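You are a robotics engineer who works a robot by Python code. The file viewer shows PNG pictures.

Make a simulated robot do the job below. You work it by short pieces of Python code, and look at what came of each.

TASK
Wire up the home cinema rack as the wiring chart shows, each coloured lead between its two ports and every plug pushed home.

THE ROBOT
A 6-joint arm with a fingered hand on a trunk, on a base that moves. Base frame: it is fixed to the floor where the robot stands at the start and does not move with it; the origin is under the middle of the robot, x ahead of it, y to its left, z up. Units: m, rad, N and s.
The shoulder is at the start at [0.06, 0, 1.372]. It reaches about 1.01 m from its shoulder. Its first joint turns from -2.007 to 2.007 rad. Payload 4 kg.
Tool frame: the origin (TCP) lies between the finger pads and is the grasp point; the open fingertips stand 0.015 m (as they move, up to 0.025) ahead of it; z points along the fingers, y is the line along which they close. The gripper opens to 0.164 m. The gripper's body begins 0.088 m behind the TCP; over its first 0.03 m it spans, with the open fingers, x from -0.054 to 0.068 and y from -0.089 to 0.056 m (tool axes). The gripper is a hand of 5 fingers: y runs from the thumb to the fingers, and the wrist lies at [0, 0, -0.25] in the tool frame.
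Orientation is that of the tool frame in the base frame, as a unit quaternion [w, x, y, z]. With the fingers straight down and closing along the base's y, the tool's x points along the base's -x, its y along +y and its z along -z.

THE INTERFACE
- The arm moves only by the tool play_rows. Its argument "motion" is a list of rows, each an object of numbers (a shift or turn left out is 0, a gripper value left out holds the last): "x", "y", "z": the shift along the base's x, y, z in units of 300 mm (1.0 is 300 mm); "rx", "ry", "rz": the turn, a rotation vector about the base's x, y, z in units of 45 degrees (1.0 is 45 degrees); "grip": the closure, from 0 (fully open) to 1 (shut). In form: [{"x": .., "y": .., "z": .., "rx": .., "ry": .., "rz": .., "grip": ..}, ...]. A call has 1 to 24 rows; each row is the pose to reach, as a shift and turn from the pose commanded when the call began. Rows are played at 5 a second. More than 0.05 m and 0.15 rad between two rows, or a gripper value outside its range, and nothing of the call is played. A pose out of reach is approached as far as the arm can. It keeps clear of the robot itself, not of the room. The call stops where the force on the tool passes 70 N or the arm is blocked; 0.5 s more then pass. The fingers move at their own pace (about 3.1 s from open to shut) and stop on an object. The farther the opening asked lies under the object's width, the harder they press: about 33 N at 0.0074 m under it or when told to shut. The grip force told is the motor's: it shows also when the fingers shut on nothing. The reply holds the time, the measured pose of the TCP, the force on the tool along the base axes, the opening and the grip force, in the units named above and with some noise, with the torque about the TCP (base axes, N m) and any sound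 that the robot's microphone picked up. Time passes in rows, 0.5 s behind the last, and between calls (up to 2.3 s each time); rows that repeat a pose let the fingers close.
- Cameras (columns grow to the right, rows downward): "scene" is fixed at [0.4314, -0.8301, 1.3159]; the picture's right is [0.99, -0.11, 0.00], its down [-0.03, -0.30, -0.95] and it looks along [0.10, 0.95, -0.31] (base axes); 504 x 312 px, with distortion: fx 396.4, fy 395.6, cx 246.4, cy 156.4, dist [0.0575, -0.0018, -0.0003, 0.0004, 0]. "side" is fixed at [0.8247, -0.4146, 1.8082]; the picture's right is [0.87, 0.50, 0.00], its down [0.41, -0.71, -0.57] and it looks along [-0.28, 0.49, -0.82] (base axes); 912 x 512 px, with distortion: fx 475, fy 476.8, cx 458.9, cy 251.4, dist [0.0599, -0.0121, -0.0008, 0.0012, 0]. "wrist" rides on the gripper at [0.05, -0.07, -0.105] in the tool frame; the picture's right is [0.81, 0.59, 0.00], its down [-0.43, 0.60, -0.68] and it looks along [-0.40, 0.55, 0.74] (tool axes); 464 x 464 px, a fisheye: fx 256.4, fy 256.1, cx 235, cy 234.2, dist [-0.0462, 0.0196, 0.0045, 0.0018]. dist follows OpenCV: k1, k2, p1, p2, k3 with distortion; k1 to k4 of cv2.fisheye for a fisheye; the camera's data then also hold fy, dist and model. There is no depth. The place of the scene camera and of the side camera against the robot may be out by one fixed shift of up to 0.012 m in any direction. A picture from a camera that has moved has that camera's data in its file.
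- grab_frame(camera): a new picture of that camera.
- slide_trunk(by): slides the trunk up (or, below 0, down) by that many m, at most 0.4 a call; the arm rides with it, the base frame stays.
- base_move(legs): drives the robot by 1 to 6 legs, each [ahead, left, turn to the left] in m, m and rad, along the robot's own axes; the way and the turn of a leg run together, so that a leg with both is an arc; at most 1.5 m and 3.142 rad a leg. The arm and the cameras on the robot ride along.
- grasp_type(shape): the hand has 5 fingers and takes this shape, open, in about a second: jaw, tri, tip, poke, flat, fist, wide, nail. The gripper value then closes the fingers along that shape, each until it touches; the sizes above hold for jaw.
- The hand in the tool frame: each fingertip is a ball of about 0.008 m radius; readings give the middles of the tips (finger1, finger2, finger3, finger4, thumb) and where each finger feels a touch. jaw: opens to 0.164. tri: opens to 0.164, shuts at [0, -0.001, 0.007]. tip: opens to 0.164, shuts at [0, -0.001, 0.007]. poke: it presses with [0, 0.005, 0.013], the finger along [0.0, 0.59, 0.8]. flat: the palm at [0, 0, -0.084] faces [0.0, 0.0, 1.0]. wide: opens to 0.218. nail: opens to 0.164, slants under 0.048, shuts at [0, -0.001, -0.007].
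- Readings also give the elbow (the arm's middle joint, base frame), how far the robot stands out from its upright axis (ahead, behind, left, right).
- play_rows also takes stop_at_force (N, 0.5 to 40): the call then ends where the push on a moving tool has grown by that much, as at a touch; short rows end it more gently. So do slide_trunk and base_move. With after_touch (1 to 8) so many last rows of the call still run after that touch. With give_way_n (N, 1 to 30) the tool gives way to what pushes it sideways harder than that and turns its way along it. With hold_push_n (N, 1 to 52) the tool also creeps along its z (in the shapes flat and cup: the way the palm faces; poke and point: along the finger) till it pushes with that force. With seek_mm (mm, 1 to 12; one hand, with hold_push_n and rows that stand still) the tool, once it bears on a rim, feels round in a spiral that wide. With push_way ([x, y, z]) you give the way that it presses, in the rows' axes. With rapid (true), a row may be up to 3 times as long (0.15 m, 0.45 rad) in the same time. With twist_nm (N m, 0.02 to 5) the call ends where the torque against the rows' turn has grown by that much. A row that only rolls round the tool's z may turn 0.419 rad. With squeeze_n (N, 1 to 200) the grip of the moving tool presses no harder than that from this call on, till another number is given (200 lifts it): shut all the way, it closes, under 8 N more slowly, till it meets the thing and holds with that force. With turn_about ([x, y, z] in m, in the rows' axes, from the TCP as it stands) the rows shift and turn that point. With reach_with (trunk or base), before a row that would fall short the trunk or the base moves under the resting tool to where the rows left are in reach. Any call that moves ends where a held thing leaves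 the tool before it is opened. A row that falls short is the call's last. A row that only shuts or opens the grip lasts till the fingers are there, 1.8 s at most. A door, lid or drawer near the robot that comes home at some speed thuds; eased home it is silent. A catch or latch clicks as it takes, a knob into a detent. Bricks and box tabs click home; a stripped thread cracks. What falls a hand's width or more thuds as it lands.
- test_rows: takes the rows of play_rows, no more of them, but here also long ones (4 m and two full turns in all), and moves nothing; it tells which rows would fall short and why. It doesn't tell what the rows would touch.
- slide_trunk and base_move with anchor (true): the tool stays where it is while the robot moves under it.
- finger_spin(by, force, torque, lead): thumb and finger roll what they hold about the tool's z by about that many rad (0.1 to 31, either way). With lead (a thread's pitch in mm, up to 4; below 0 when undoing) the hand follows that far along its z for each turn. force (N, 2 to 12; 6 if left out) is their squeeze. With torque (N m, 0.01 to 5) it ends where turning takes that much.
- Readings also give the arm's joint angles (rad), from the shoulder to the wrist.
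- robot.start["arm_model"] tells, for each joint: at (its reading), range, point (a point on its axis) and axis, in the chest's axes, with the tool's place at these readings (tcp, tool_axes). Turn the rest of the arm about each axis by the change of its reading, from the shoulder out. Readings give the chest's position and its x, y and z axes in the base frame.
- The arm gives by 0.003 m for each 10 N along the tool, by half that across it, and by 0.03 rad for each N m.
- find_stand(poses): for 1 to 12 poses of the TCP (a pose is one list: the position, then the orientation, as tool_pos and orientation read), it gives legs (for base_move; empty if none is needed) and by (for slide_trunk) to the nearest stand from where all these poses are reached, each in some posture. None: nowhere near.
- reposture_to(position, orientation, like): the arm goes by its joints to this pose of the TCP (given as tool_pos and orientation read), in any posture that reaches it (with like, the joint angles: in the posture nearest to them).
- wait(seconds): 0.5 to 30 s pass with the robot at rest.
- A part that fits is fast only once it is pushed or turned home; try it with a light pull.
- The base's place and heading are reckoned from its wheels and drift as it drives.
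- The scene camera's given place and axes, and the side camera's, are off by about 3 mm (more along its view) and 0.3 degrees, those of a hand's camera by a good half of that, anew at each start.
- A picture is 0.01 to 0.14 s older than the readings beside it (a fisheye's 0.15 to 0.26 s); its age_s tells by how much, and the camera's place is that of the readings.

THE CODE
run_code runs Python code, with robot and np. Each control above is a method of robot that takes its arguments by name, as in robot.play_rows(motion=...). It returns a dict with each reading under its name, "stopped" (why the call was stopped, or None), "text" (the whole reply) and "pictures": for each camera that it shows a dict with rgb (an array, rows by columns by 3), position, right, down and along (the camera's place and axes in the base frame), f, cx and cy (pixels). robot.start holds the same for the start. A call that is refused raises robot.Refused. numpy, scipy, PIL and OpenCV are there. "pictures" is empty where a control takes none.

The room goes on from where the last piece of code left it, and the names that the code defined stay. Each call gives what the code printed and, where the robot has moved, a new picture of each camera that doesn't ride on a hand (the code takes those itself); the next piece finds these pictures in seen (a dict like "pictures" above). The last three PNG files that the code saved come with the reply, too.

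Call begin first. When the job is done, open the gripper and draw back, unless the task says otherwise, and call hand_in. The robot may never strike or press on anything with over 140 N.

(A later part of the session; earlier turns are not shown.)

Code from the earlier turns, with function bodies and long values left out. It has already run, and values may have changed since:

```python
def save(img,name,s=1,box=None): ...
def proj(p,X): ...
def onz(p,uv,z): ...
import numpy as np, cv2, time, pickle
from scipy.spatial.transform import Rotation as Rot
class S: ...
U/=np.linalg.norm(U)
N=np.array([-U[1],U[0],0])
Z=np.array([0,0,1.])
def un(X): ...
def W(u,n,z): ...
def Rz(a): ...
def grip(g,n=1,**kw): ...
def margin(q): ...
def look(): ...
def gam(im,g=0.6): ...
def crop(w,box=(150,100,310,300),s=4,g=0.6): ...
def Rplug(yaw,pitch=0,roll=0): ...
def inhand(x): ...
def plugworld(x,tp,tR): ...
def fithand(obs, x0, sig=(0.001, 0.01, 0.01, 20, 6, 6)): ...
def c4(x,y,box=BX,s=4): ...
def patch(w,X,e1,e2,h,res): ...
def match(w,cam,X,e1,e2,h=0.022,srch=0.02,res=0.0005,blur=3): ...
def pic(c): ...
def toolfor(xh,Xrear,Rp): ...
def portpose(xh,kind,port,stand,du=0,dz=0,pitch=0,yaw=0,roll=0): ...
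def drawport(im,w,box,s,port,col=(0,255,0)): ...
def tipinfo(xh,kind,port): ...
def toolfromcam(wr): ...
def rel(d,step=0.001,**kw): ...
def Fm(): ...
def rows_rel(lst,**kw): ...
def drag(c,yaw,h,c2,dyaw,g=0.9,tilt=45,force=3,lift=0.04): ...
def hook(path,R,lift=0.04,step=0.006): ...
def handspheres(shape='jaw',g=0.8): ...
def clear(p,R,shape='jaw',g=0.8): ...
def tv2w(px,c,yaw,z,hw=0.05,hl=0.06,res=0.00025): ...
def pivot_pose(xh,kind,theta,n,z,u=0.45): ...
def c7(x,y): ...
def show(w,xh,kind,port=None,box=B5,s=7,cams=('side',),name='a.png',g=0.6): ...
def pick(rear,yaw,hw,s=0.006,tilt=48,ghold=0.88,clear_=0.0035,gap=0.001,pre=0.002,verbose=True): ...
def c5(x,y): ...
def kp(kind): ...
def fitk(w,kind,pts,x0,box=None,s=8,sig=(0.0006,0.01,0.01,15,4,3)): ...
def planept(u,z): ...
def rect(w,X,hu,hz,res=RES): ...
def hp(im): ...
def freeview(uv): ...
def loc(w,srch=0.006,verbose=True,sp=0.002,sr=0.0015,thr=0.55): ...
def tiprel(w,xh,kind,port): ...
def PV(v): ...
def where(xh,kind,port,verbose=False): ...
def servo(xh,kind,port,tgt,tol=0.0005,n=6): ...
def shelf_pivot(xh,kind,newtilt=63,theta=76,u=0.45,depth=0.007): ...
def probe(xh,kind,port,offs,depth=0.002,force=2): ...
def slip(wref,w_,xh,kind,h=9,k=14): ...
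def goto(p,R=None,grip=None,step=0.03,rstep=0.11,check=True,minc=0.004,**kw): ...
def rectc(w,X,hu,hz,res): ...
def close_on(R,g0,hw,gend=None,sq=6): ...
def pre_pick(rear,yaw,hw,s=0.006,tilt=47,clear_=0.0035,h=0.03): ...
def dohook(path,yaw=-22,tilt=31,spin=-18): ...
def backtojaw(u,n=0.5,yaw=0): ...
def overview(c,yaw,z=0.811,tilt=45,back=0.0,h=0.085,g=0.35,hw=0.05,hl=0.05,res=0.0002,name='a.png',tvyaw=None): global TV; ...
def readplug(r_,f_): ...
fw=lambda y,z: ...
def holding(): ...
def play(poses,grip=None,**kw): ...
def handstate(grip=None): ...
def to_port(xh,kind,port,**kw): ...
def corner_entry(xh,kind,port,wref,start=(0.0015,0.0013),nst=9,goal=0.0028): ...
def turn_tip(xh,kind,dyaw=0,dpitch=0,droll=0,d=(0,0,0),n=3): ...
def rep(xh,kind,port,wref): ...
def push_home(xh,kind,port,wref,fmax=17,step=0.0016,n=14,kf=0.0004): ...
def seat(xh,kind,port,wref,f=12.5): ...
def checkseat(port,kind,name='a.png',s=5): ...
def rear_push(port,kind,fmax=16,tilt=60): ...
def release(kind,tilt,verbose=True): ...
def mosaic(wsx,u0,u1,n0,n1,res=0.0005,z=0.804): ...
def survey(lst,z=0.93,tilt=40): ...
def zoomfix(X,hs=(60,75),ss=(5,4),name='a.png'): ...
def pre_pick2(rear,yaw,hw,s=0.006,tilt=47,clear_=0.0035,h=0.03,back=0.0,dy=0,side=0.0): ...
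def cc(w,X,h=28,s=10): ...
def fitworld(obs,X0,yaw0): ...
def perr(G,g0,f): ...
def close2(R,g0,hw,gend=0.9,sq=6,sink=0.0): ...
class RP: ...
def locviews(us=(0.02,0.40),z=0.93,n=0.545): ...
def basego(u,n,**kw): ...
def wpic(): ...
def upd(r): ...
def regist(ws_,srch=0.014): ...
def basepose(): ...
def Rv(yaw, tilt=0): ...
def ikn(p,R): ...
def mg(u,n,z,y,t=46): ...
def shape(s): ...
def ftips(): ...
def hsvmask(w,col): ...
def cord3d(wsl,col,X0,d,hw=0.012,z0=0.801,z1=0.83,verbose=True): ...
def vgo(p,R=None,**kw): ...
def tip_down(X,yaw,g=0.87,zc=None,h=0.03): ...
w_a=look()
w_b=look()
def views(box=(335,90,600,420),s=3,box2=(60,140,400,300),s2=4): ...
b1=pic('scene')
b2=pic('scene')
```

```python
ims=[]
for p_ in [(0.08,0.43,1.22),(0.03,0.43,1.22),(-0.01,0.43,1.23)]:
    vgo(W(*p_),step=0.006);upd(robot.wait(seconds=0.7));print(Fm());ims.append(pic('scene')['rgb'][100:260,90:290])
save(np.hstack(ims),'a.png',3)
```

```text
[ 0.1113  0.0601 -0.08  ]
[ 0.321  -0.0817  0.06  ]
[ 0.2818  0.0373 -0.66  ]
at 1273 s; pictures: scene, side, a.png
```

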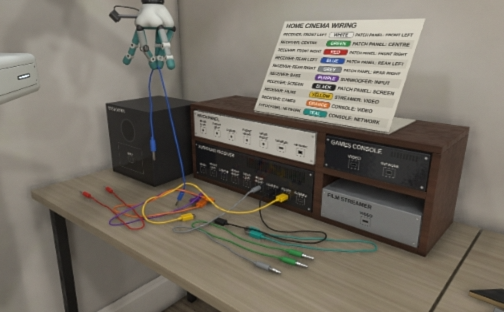

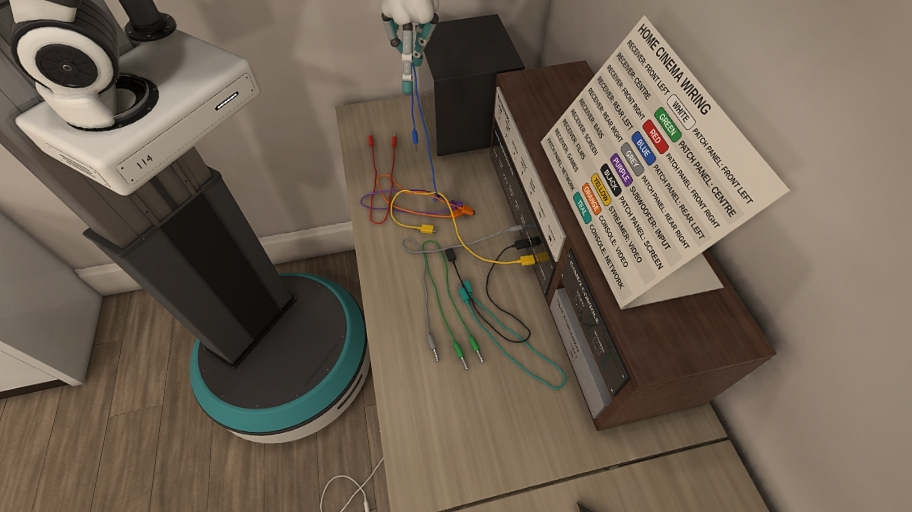

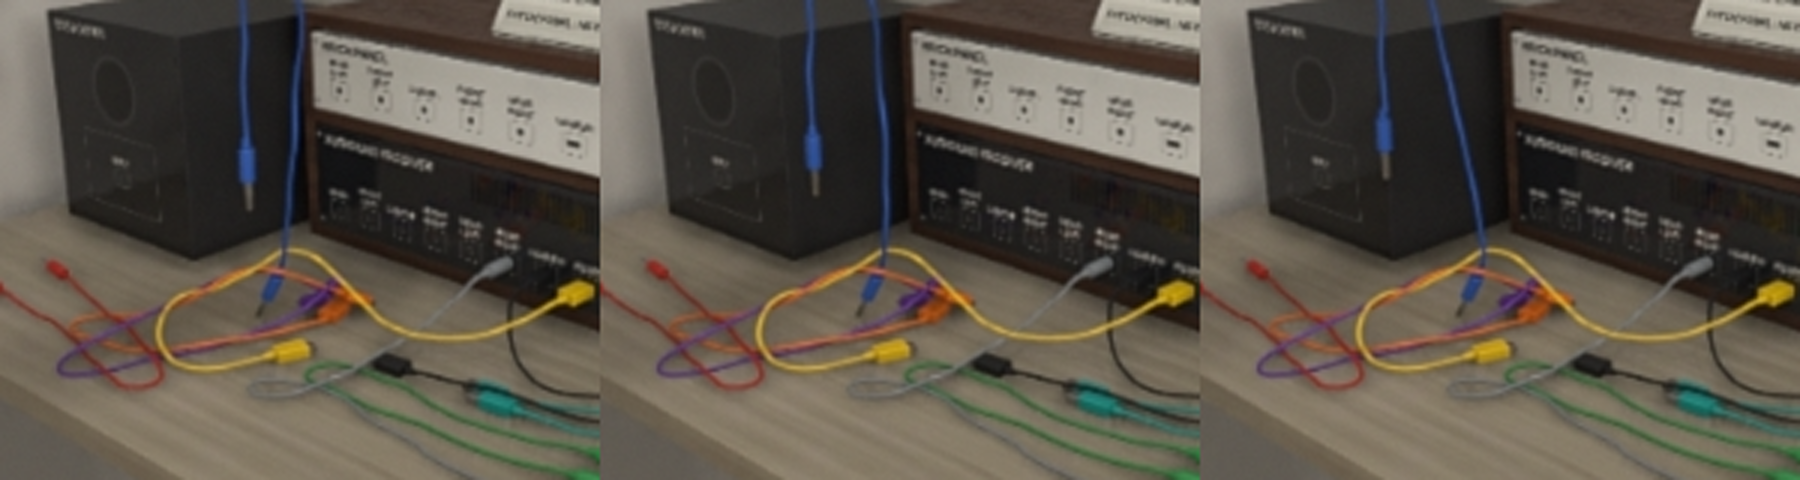

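```python
w=look();X=W(0.09,0.45,0.86);c=np.round(proj(w,X)).astype(int);print(c)
save(gam(w['rgb'],0.7),'a.png',2)
a=pic('side');save(a['rgb'],'b.png',8,(350,160,500,270))
b=pic('scene');save(b['rgb'],'c.png',10,(110,165,250,240))
```

```text
[198 131]
at 1275 s; pictures: scene, side, a.png, b.png, c.png
```

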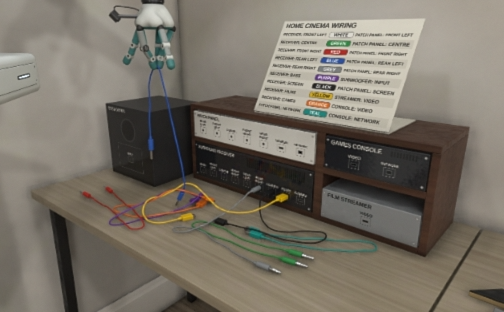

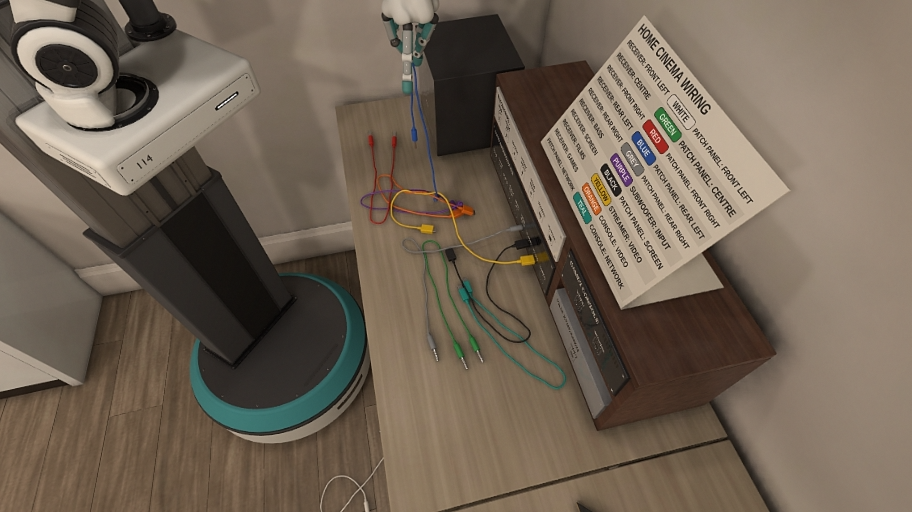

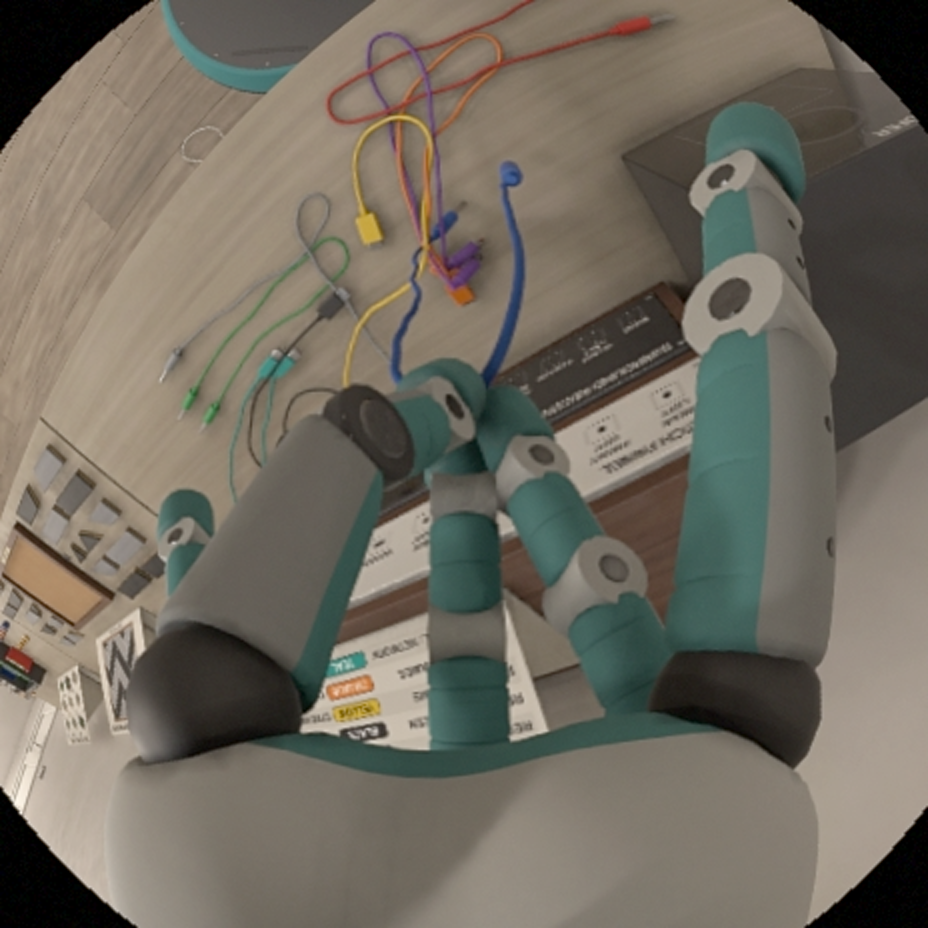

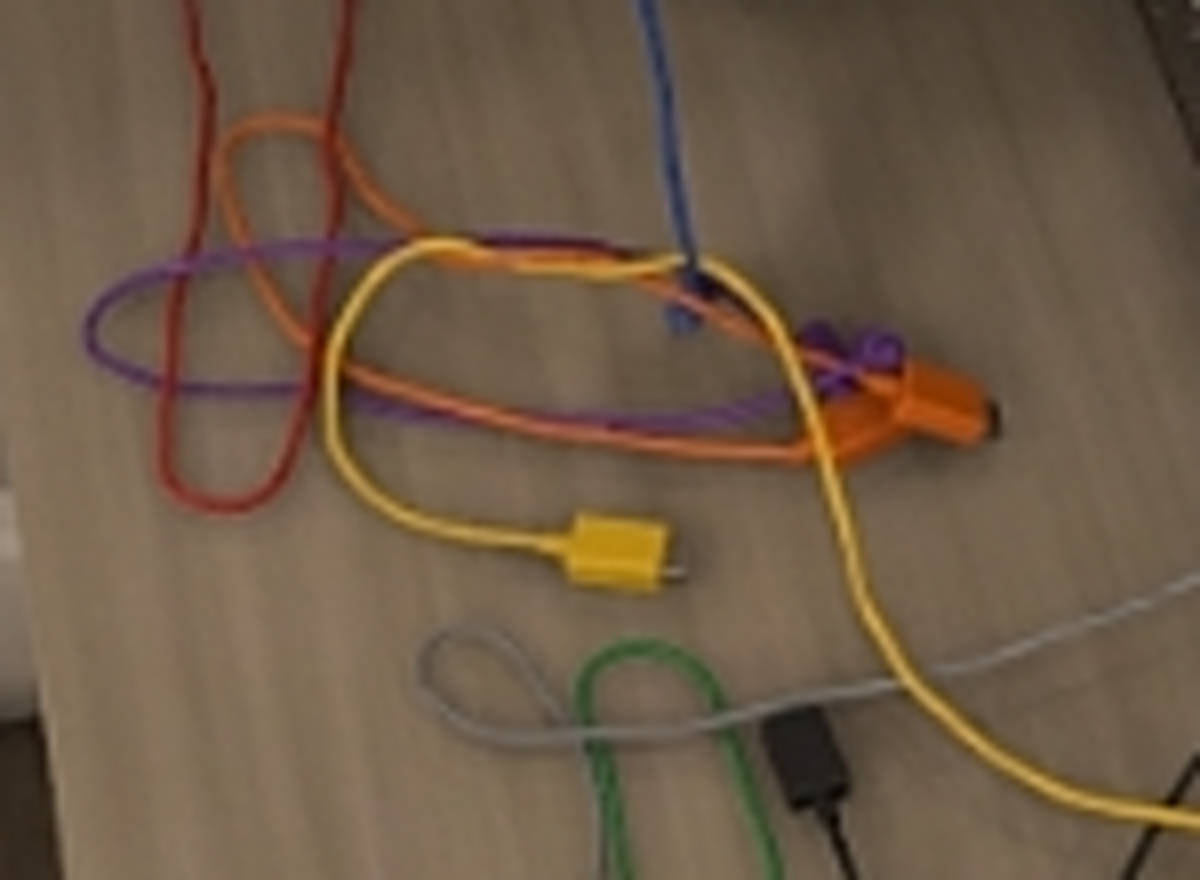

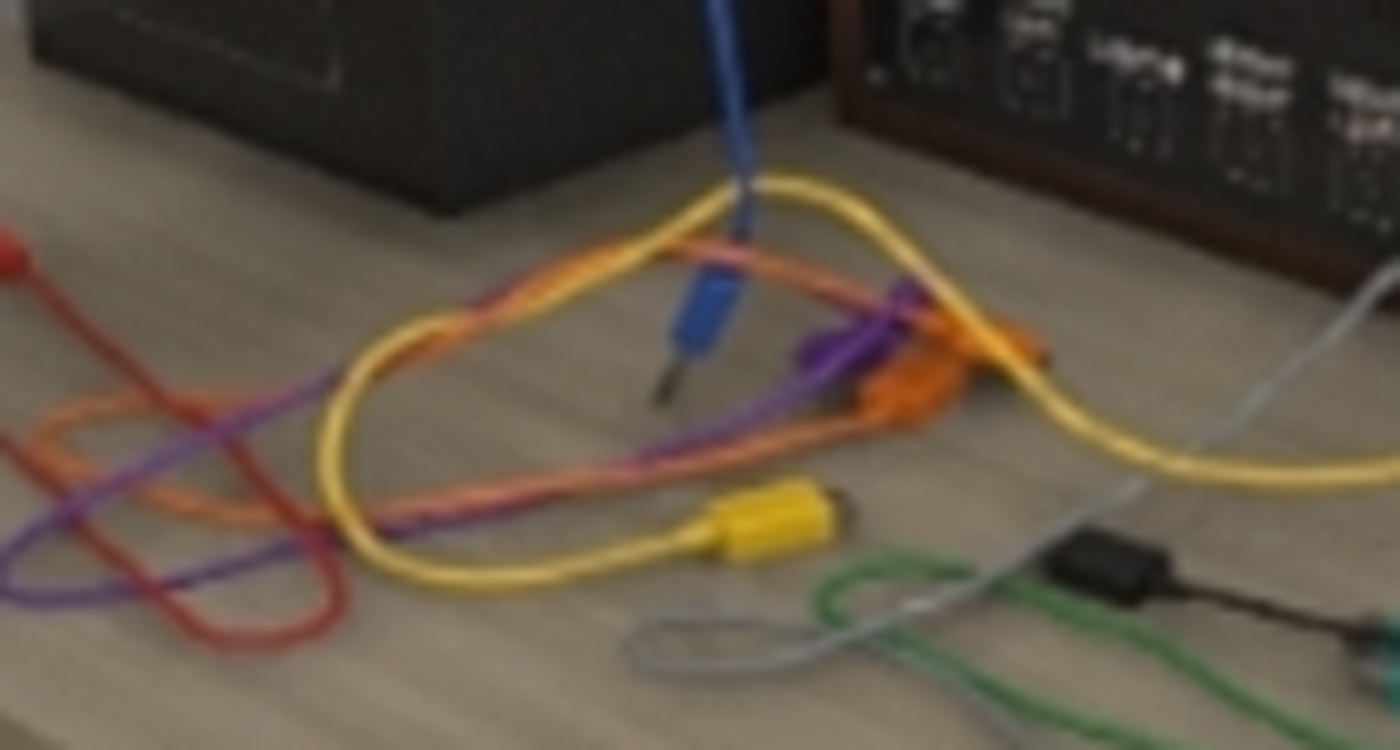

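```python
ims=[]
vgo(W(0.08,0.44,1.235),step=0.008)
for k in range(3):
    rows_rel([(Z*(0.003*i+0.012*(i%2))+U*0.012*((i//2)%2*2-1)*(i<8),None) for i in range(9)]+[(Z*0.024,None)]*2)
    print(Fm());ims.append(pic('scene')['rgb'][100:260,110:290])
save(np.hstack(ims),'a.png',3.2)
```

```text
[ 0.011   0.0994 -0.65  ]
[ 0.3652 -0.1369 -0.51  ]
[-0.2954  0.1675 -0.66  ]
at 1286 s; pictures: scene, side, a.png
```

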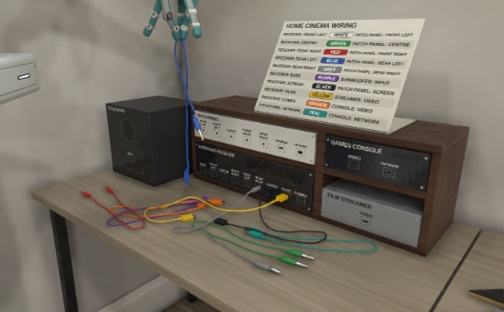

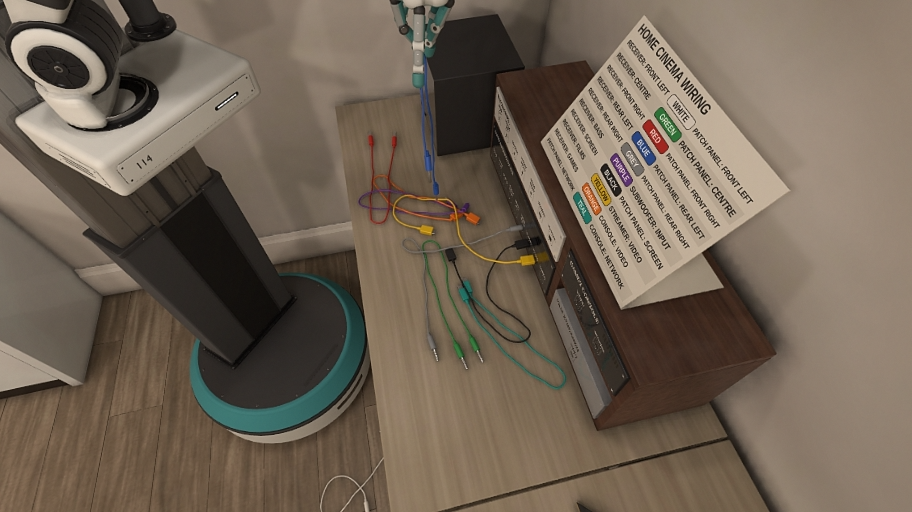

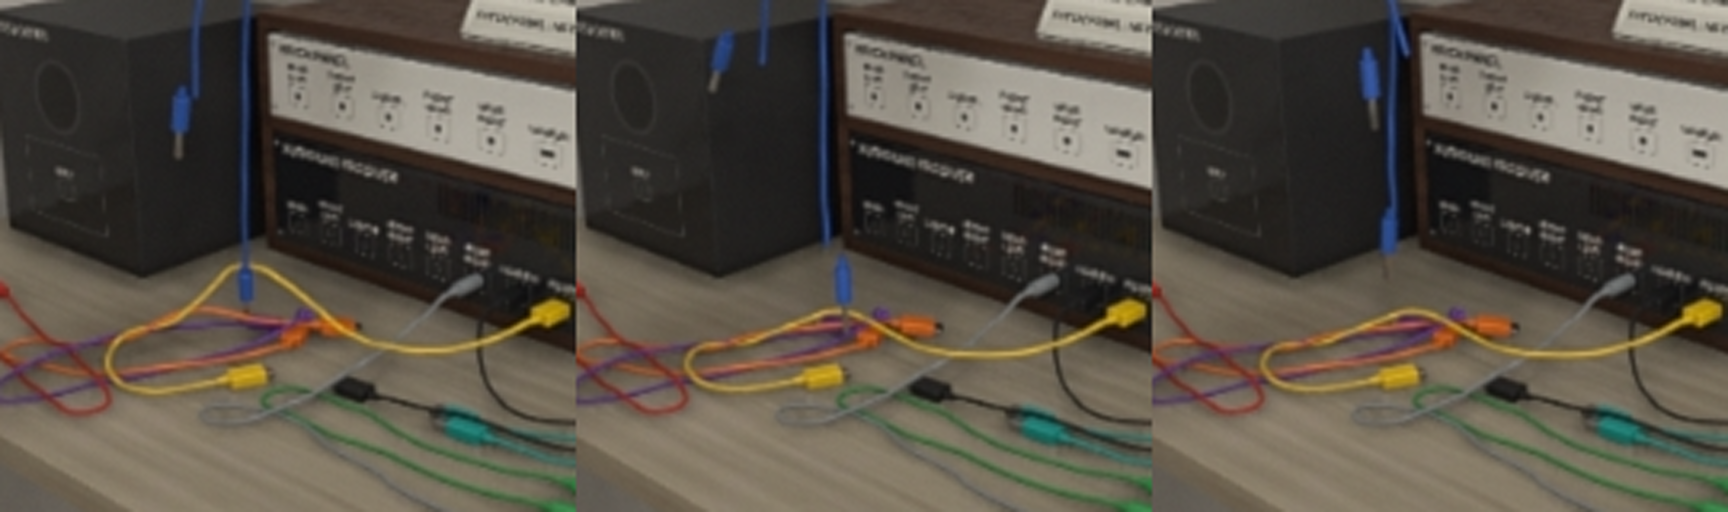

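```python
def lean(R,deg,dirv): 
    d=np.array(dirv,float);d/=np.linalg.norm(d);return Rot.from_rotvec(np.cross(d,Z)*np.radians(deg)).as_matrix()@R
R1=lean(Rv(90),28,U*0.75+N*0.65);R2=lean(Rv(90),8,U*0.75+N*0.65)
print(un(R1[:,2]))
for p_,R_x in [((0.68,0.44,1.29),R1),((0.68,0.44,1.23),R1),((0.5,0.38,1.05),lean(Rv(90),15,U+N)),((0.3,0.32,0.83),Rv(90))]:
    q=ikn(W(*p_),R_x);print(None if q is None else (np.round(q,2),round(margin(q),2)))
vgo(W(0.3,0.42,1.31),R2,step=0.01,rstep=0.05);vgo(W(0.68,0.44,1.29),R1,step=0.01,rstep=0.05);upd(robot.wait(seconds=3));ftips()
```

```text
[ 0.3548  0.3075 -0.8829]
(array([ 0.09,  0.88,  0.  ,  0.93, -0.01,  0.85, -0.84]), 0.56)
(array([ 0.09,  0.93,  0.  ,  0.99, -0.01,  0.73, -0.84]), 0.68)
(array([-0.03,  0.85,  0.  ,  1.59, -0.03,  0.44, -0.69]), 0.97)
(array([-0.25,  1.2 ,  0.  ,  1.69,  0.01,  0.25, -0.51]), 0.88)
tip [[95, -31, 2], [4, 3, 10], [-4, 1, 9], [-96, -31, 2], [0, -8, 9]] 0.0001 12.0 None
at 1306 s; pictures: scene, side
```

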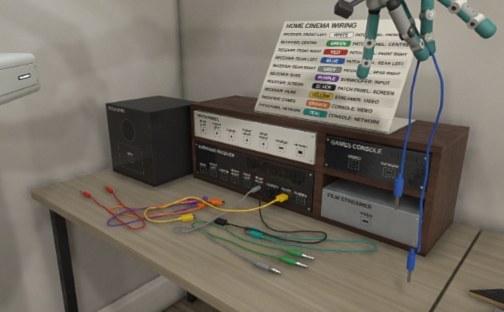

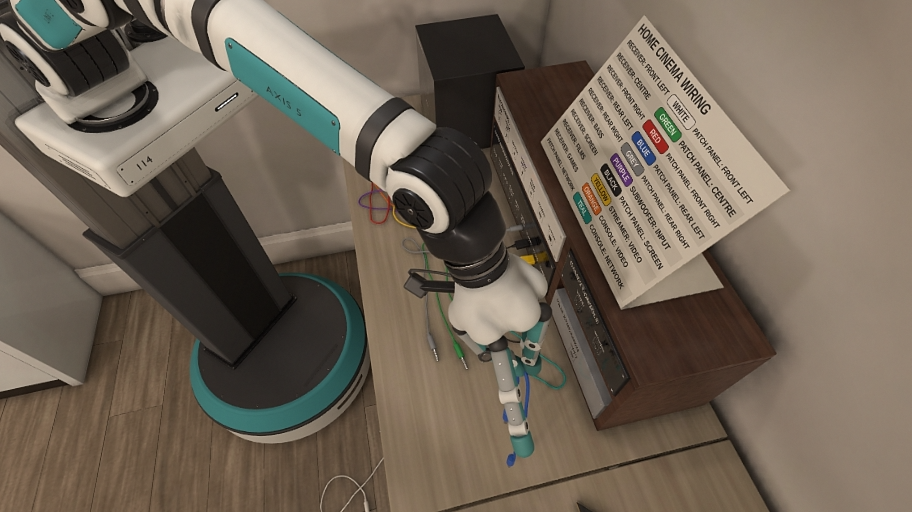

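```python
ims=[]
def sc(box=(230,130,504,312)): return pic('scene')['rgb'][box[1]:box[3],box[0]:box[2]]
vgo(W(0.68,0.44,1.245),step=0.005);upd(robot.wait(seconds=1));ims.append(sc())
vgo(W(0.60,0.385,1.17),step=0.006);upd(robot.wait(seconds=1));ims.append(sc())
save(np.hstack(ims),'a.png',3)
```

```text
at 1318 s; pictures: scene, side, a.png
```

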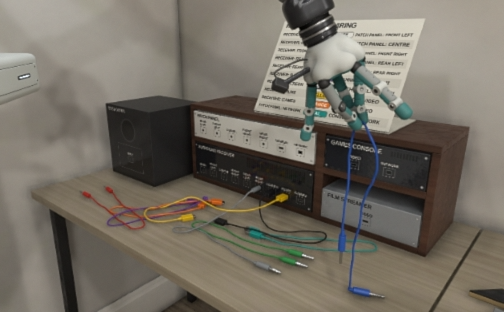

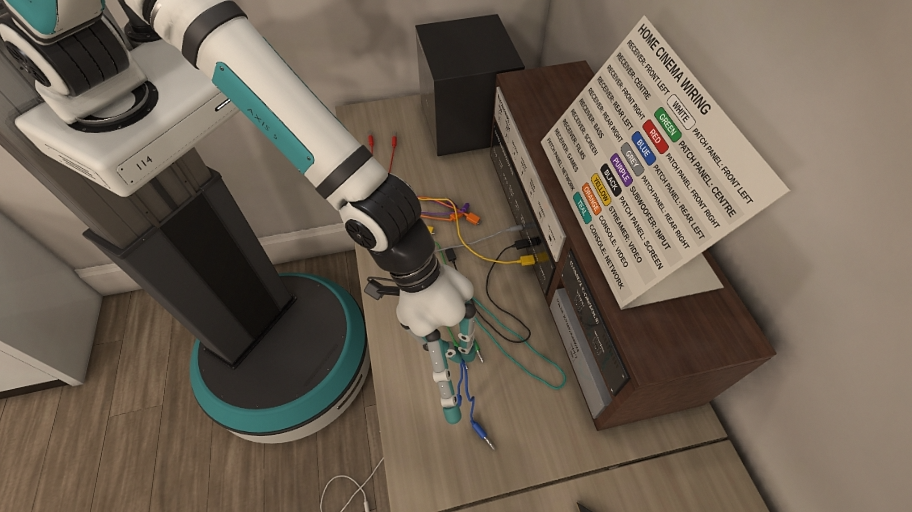

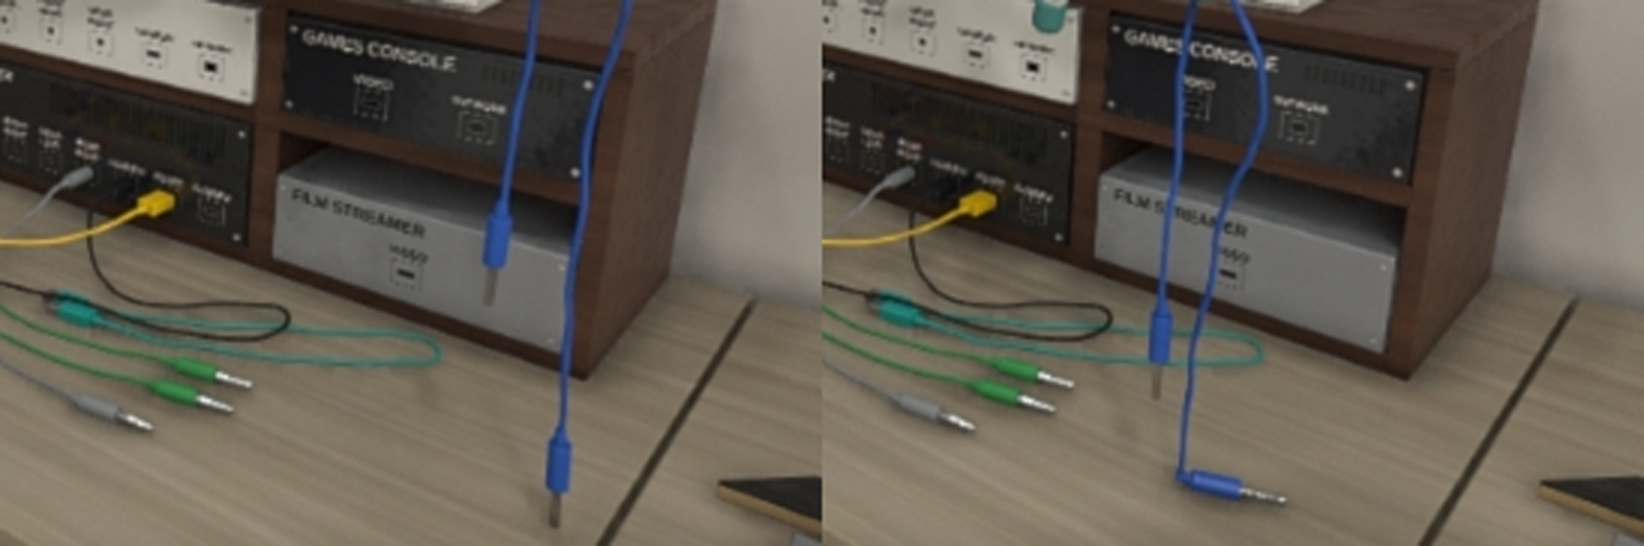

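```python
ims=[]
vgo(W(0.60,0.335,1.125),step=0.006);upd(robot.wait(seconds=0.5));ims.append(sc())
vgo(W(0.50,0.325,1.04),lean(Rv(90),18,U+N),step=0.006,rstep=0.03);upd(robot.wait(seconds=0.5));ims.append(sc())
save(np.hstack(ims),'a.png',3)
```

```text
at 1331 s; pictures: scene, side, a.png
```

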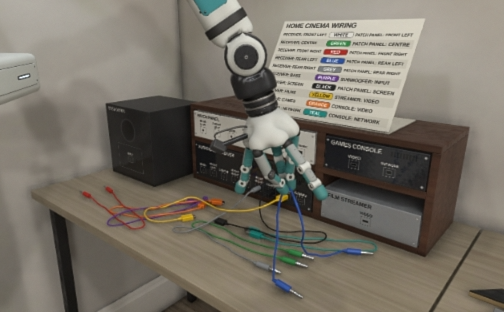

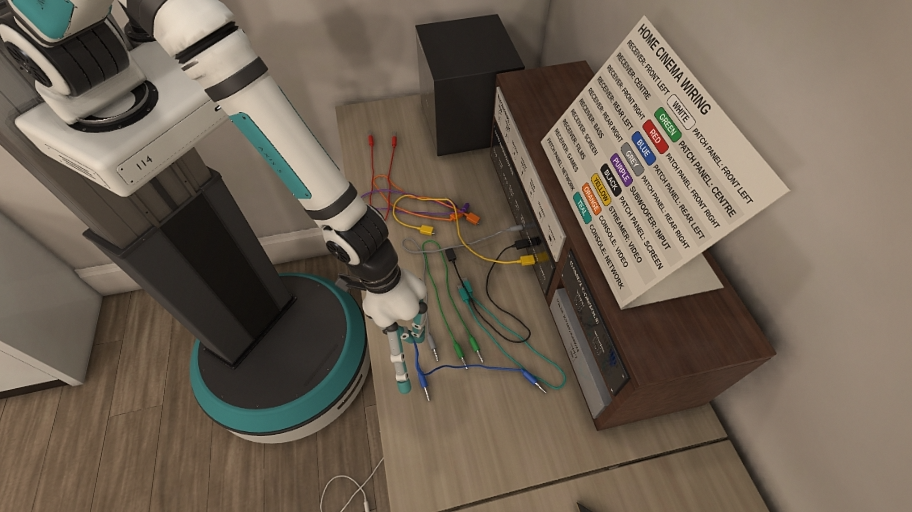

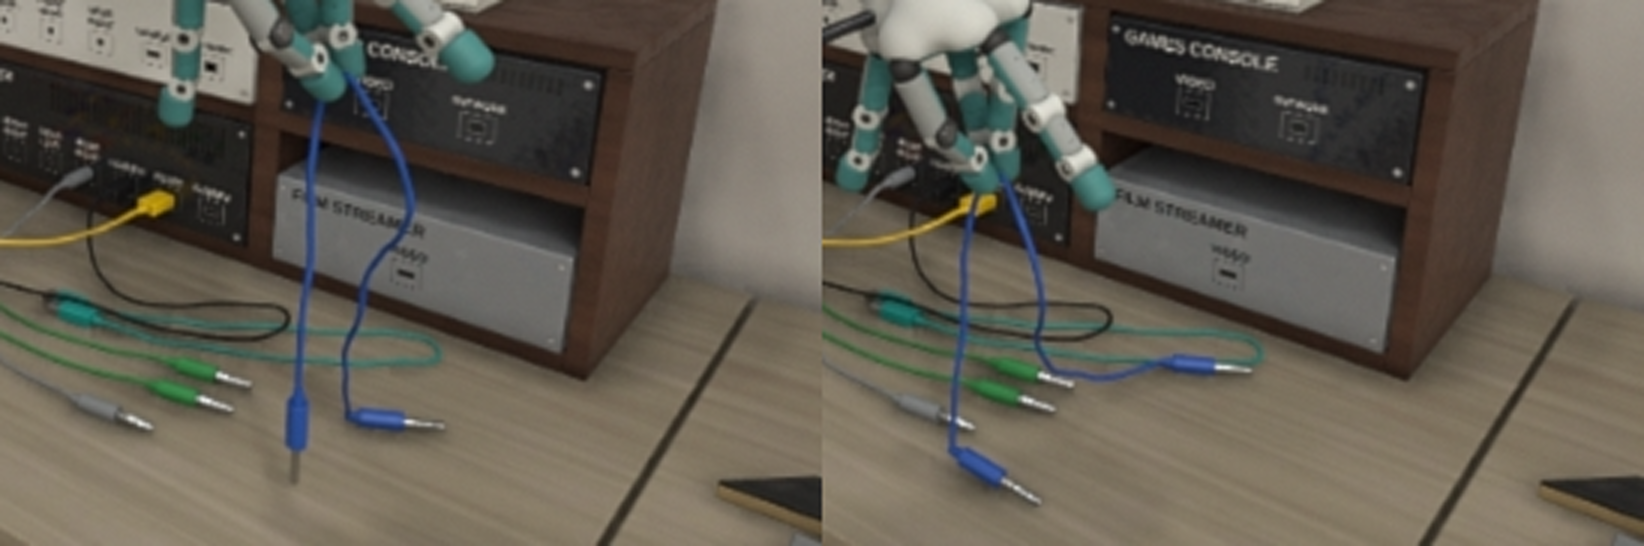

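```python
ims=[]
vgo(W(0.41,0.335,0.96),lean(Rv(90),8,U+N),step=0.006,rstep=0.03);upd(robot.wait(seconds=0.5));ims.append(sc((150,150,424,312)))
vgo(W(0.33,0.335,0.89),Rv(90),step=0.006,rstep=0.03);upd(robot.wait(seconds=0.5));ims.append(sc((150,150,424,312)))
save(np.hstack(ims),'a.png',3)
```

```text
at 1341 s; pictures: scene, side, a.png
```

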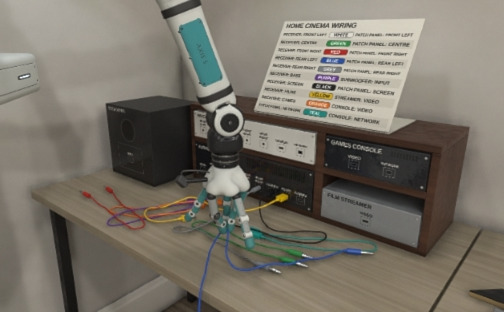

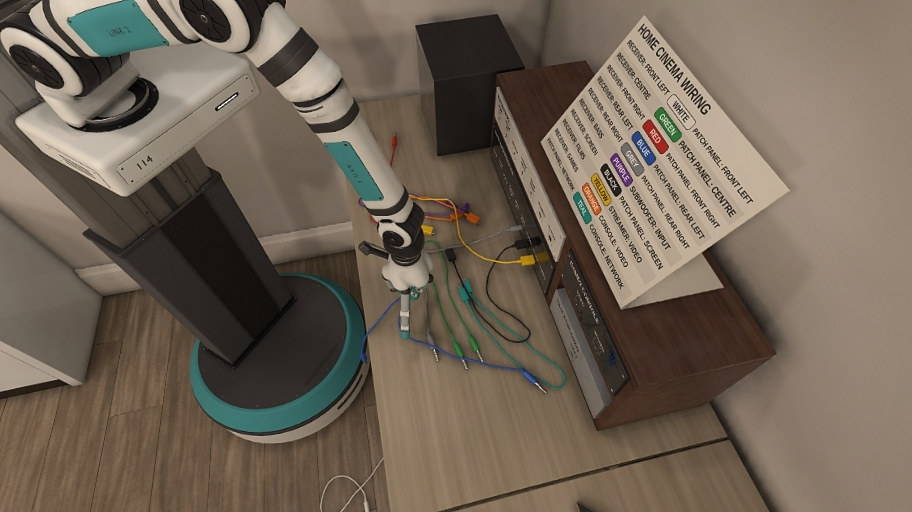

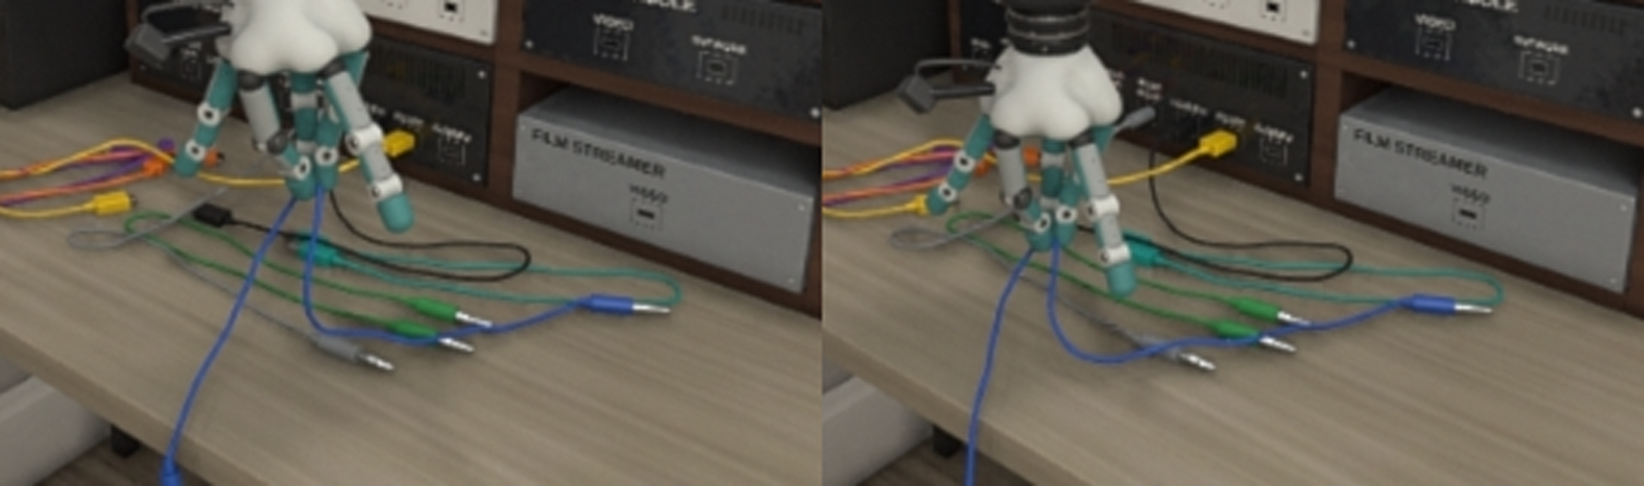

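```python
vgo(W(0.42,0.23,0.98),lean(Rv(90),8,U+N),step=0.008,rstep=0.04);print(Fm())
vgo(W(0.47,0.20,1.04),step=0.006);upd(robot.wait(seconds=0.5));print(Fm());i1=pic('side')['rgb'][200:460,300:600]
vgo(W(0.49,0.205,1.10),step=0.004,stop_at_force=2);upd(robot.wait(seconds=0.5));print(Fm(),un(S.p))
vgo(W(0.50,0.225,1.14),step=0.004,stop_at_force=2);upd(robot.wait(seconds=0.5));print(Fm(),un(S.p))
```

```text
[ 0.3556 -0.0594 -1.1   ]
[-0.1965 -0.0487  0.01  ]
[-0.2995  0.0754 -0.08  ] [0.4917 0.2025 1.1014]
[-0.1158  0.0812 -0.28  ] [0.4998 0.2253 1.139 ]
at 1359 s; pictures: scene, side
```

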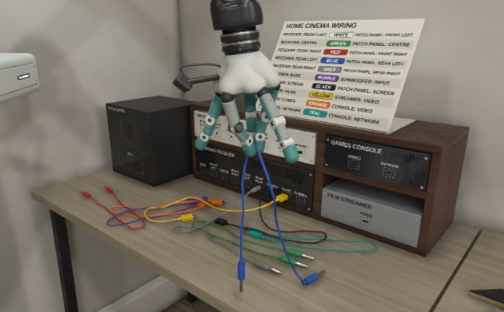

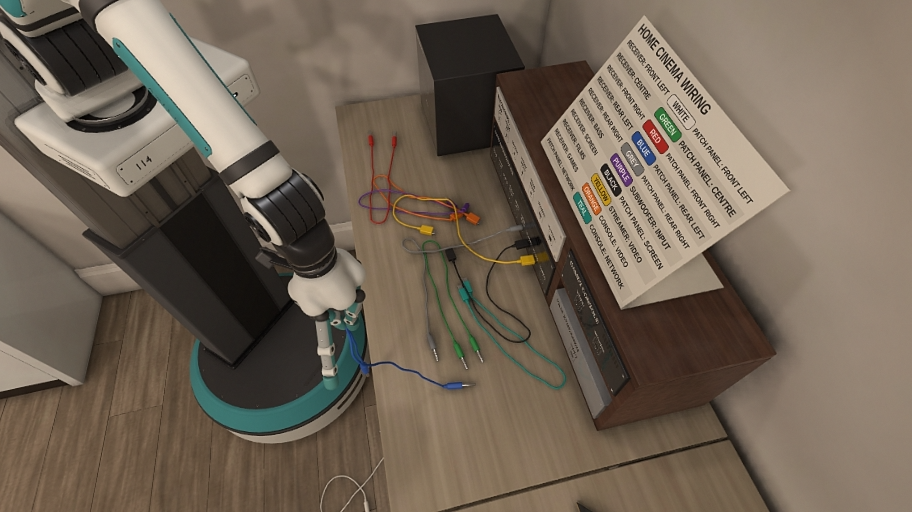

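```python
vgo(W(0.58,0.30,1.19),lean(Rv(90),18,U+N),step=0.008,rstep=0.04)
vgo(W(0.69,0.37,1.17),lean(Rv(90),25,U+N),step=0.008,rstep=0.04);upd(robot.wait(seconds=2));ims=[sc()]
for u_,z_,l_ in [(0.68,1.13,25),(0.61,1.09,22),(0.55,1.04,18)]:
    vgo(W(u_,0.37,z_),lean(Rv(90),l_,U+N),step=0.007,rstep=0.04)
upd(robot.wait(seconds=0.5));ims.append(sc());save(np.hstack(ims),'a.png',3)
```

```text
at 1377 s; pictures: scene, side, a.png
```

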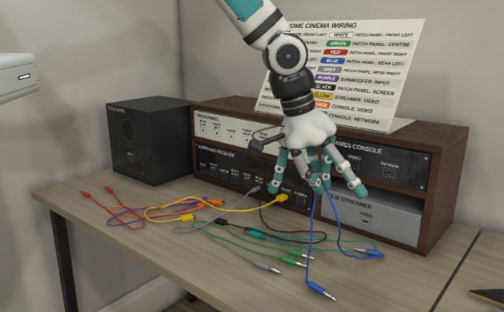

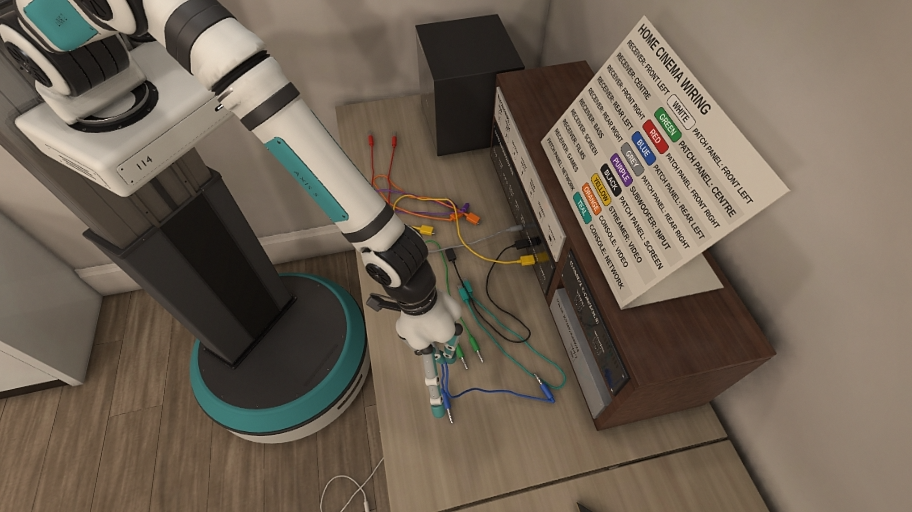

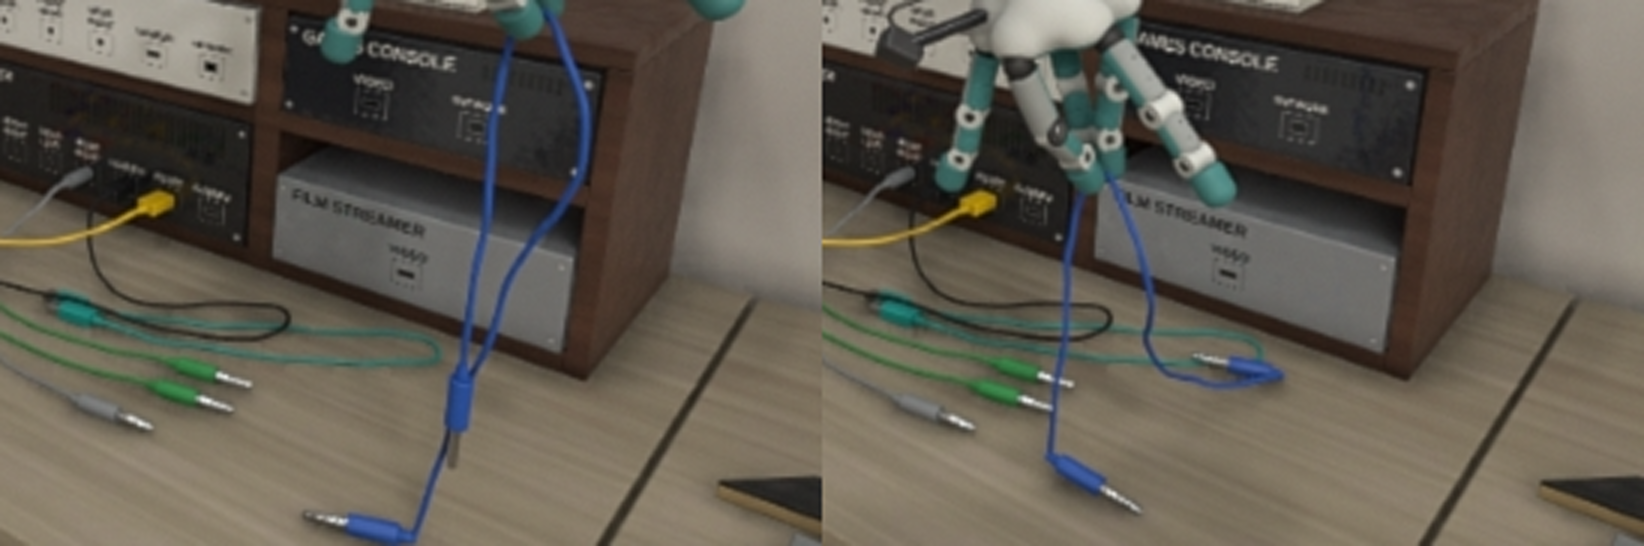

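```python
def frontmost(col,u0=0.2):
    b=pic('scene');m=hsvmask(b,col);m[:200]=0;ys,xs=np.nonzero(m);X=np.array([un(onz(b,np.array([x,y],float),0.806)) for x,y in zip(xs,ys)]);X=X[X[:,0]>u0]
    return X[np.argmin(X[:,1])]
print(frontmost('blue'))
R_a=Rz(np.radians(-50))@lean(Rv(90),0,U+N)
for k,(u_,n_,z_) in enumerate([(0.52,0.375,1.025),(0.49,0.38,1.01),(0.46,0.385,0.99),(0.435,0.39,0.965),(0.41,0.39,0.935),(0.39,0.39,0.90),(0.375,0.39,0.865)]):
    vgo(W(u_,n_,z_),lean(Rv(90),max(0,15-3*k),U+N),step=0.007,rstep=0.04);fm=frontmost('blue');print(fm)
    if fm[1]<0.30: break
```

```text
[0.5684 0.3599 0.806 ]
[0.5402 0.3303 0.806 ]
[0.554  0.3022 0.806 ]
[0.5616 0.2975 0.806 ]
at 1383 s; pictures: scene, side
```

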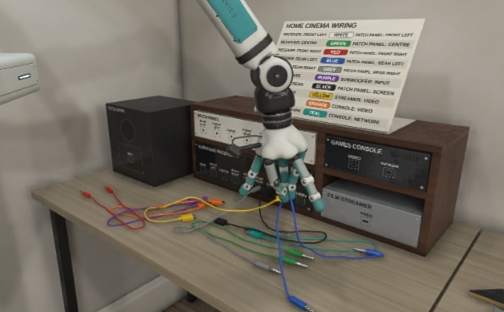

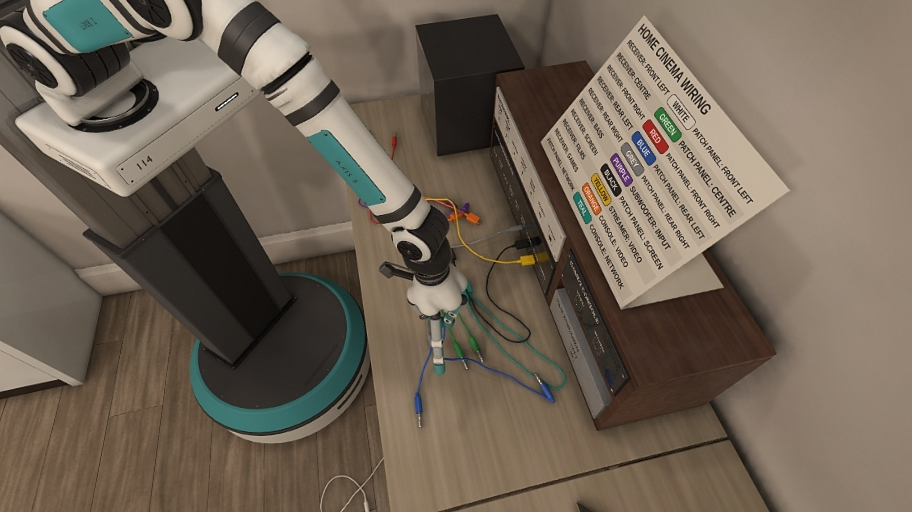

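```python
vgo(W(0.42,0.42,0.975),lean(Rv(90),5,U+N),step=0.007,rstep=0.04);print(frontmost('blue'))
vgo(W(0.39,0.43,0.95),Rv(90),step=0.007,rstep=0.04);print(frontmost('blue'))
grip(0.75,3,squeeze_n=10);grip(0.6,2);rel(Z*0.06,step=0.01);upd(robot.wait(seconds=1.5));print(frontmost('blue'))
vgo(W(0.12,0.36,1.03),Rv(90));views(box=(335,90,600,450))
```

```text
[0.5603 0.3698 0.806 ]
[0.5431 0.3631 0.806 ]
[0.5455 0.3478 0.806 ]
at 1396 s; pictures: scene, side, b.png, c.png
```

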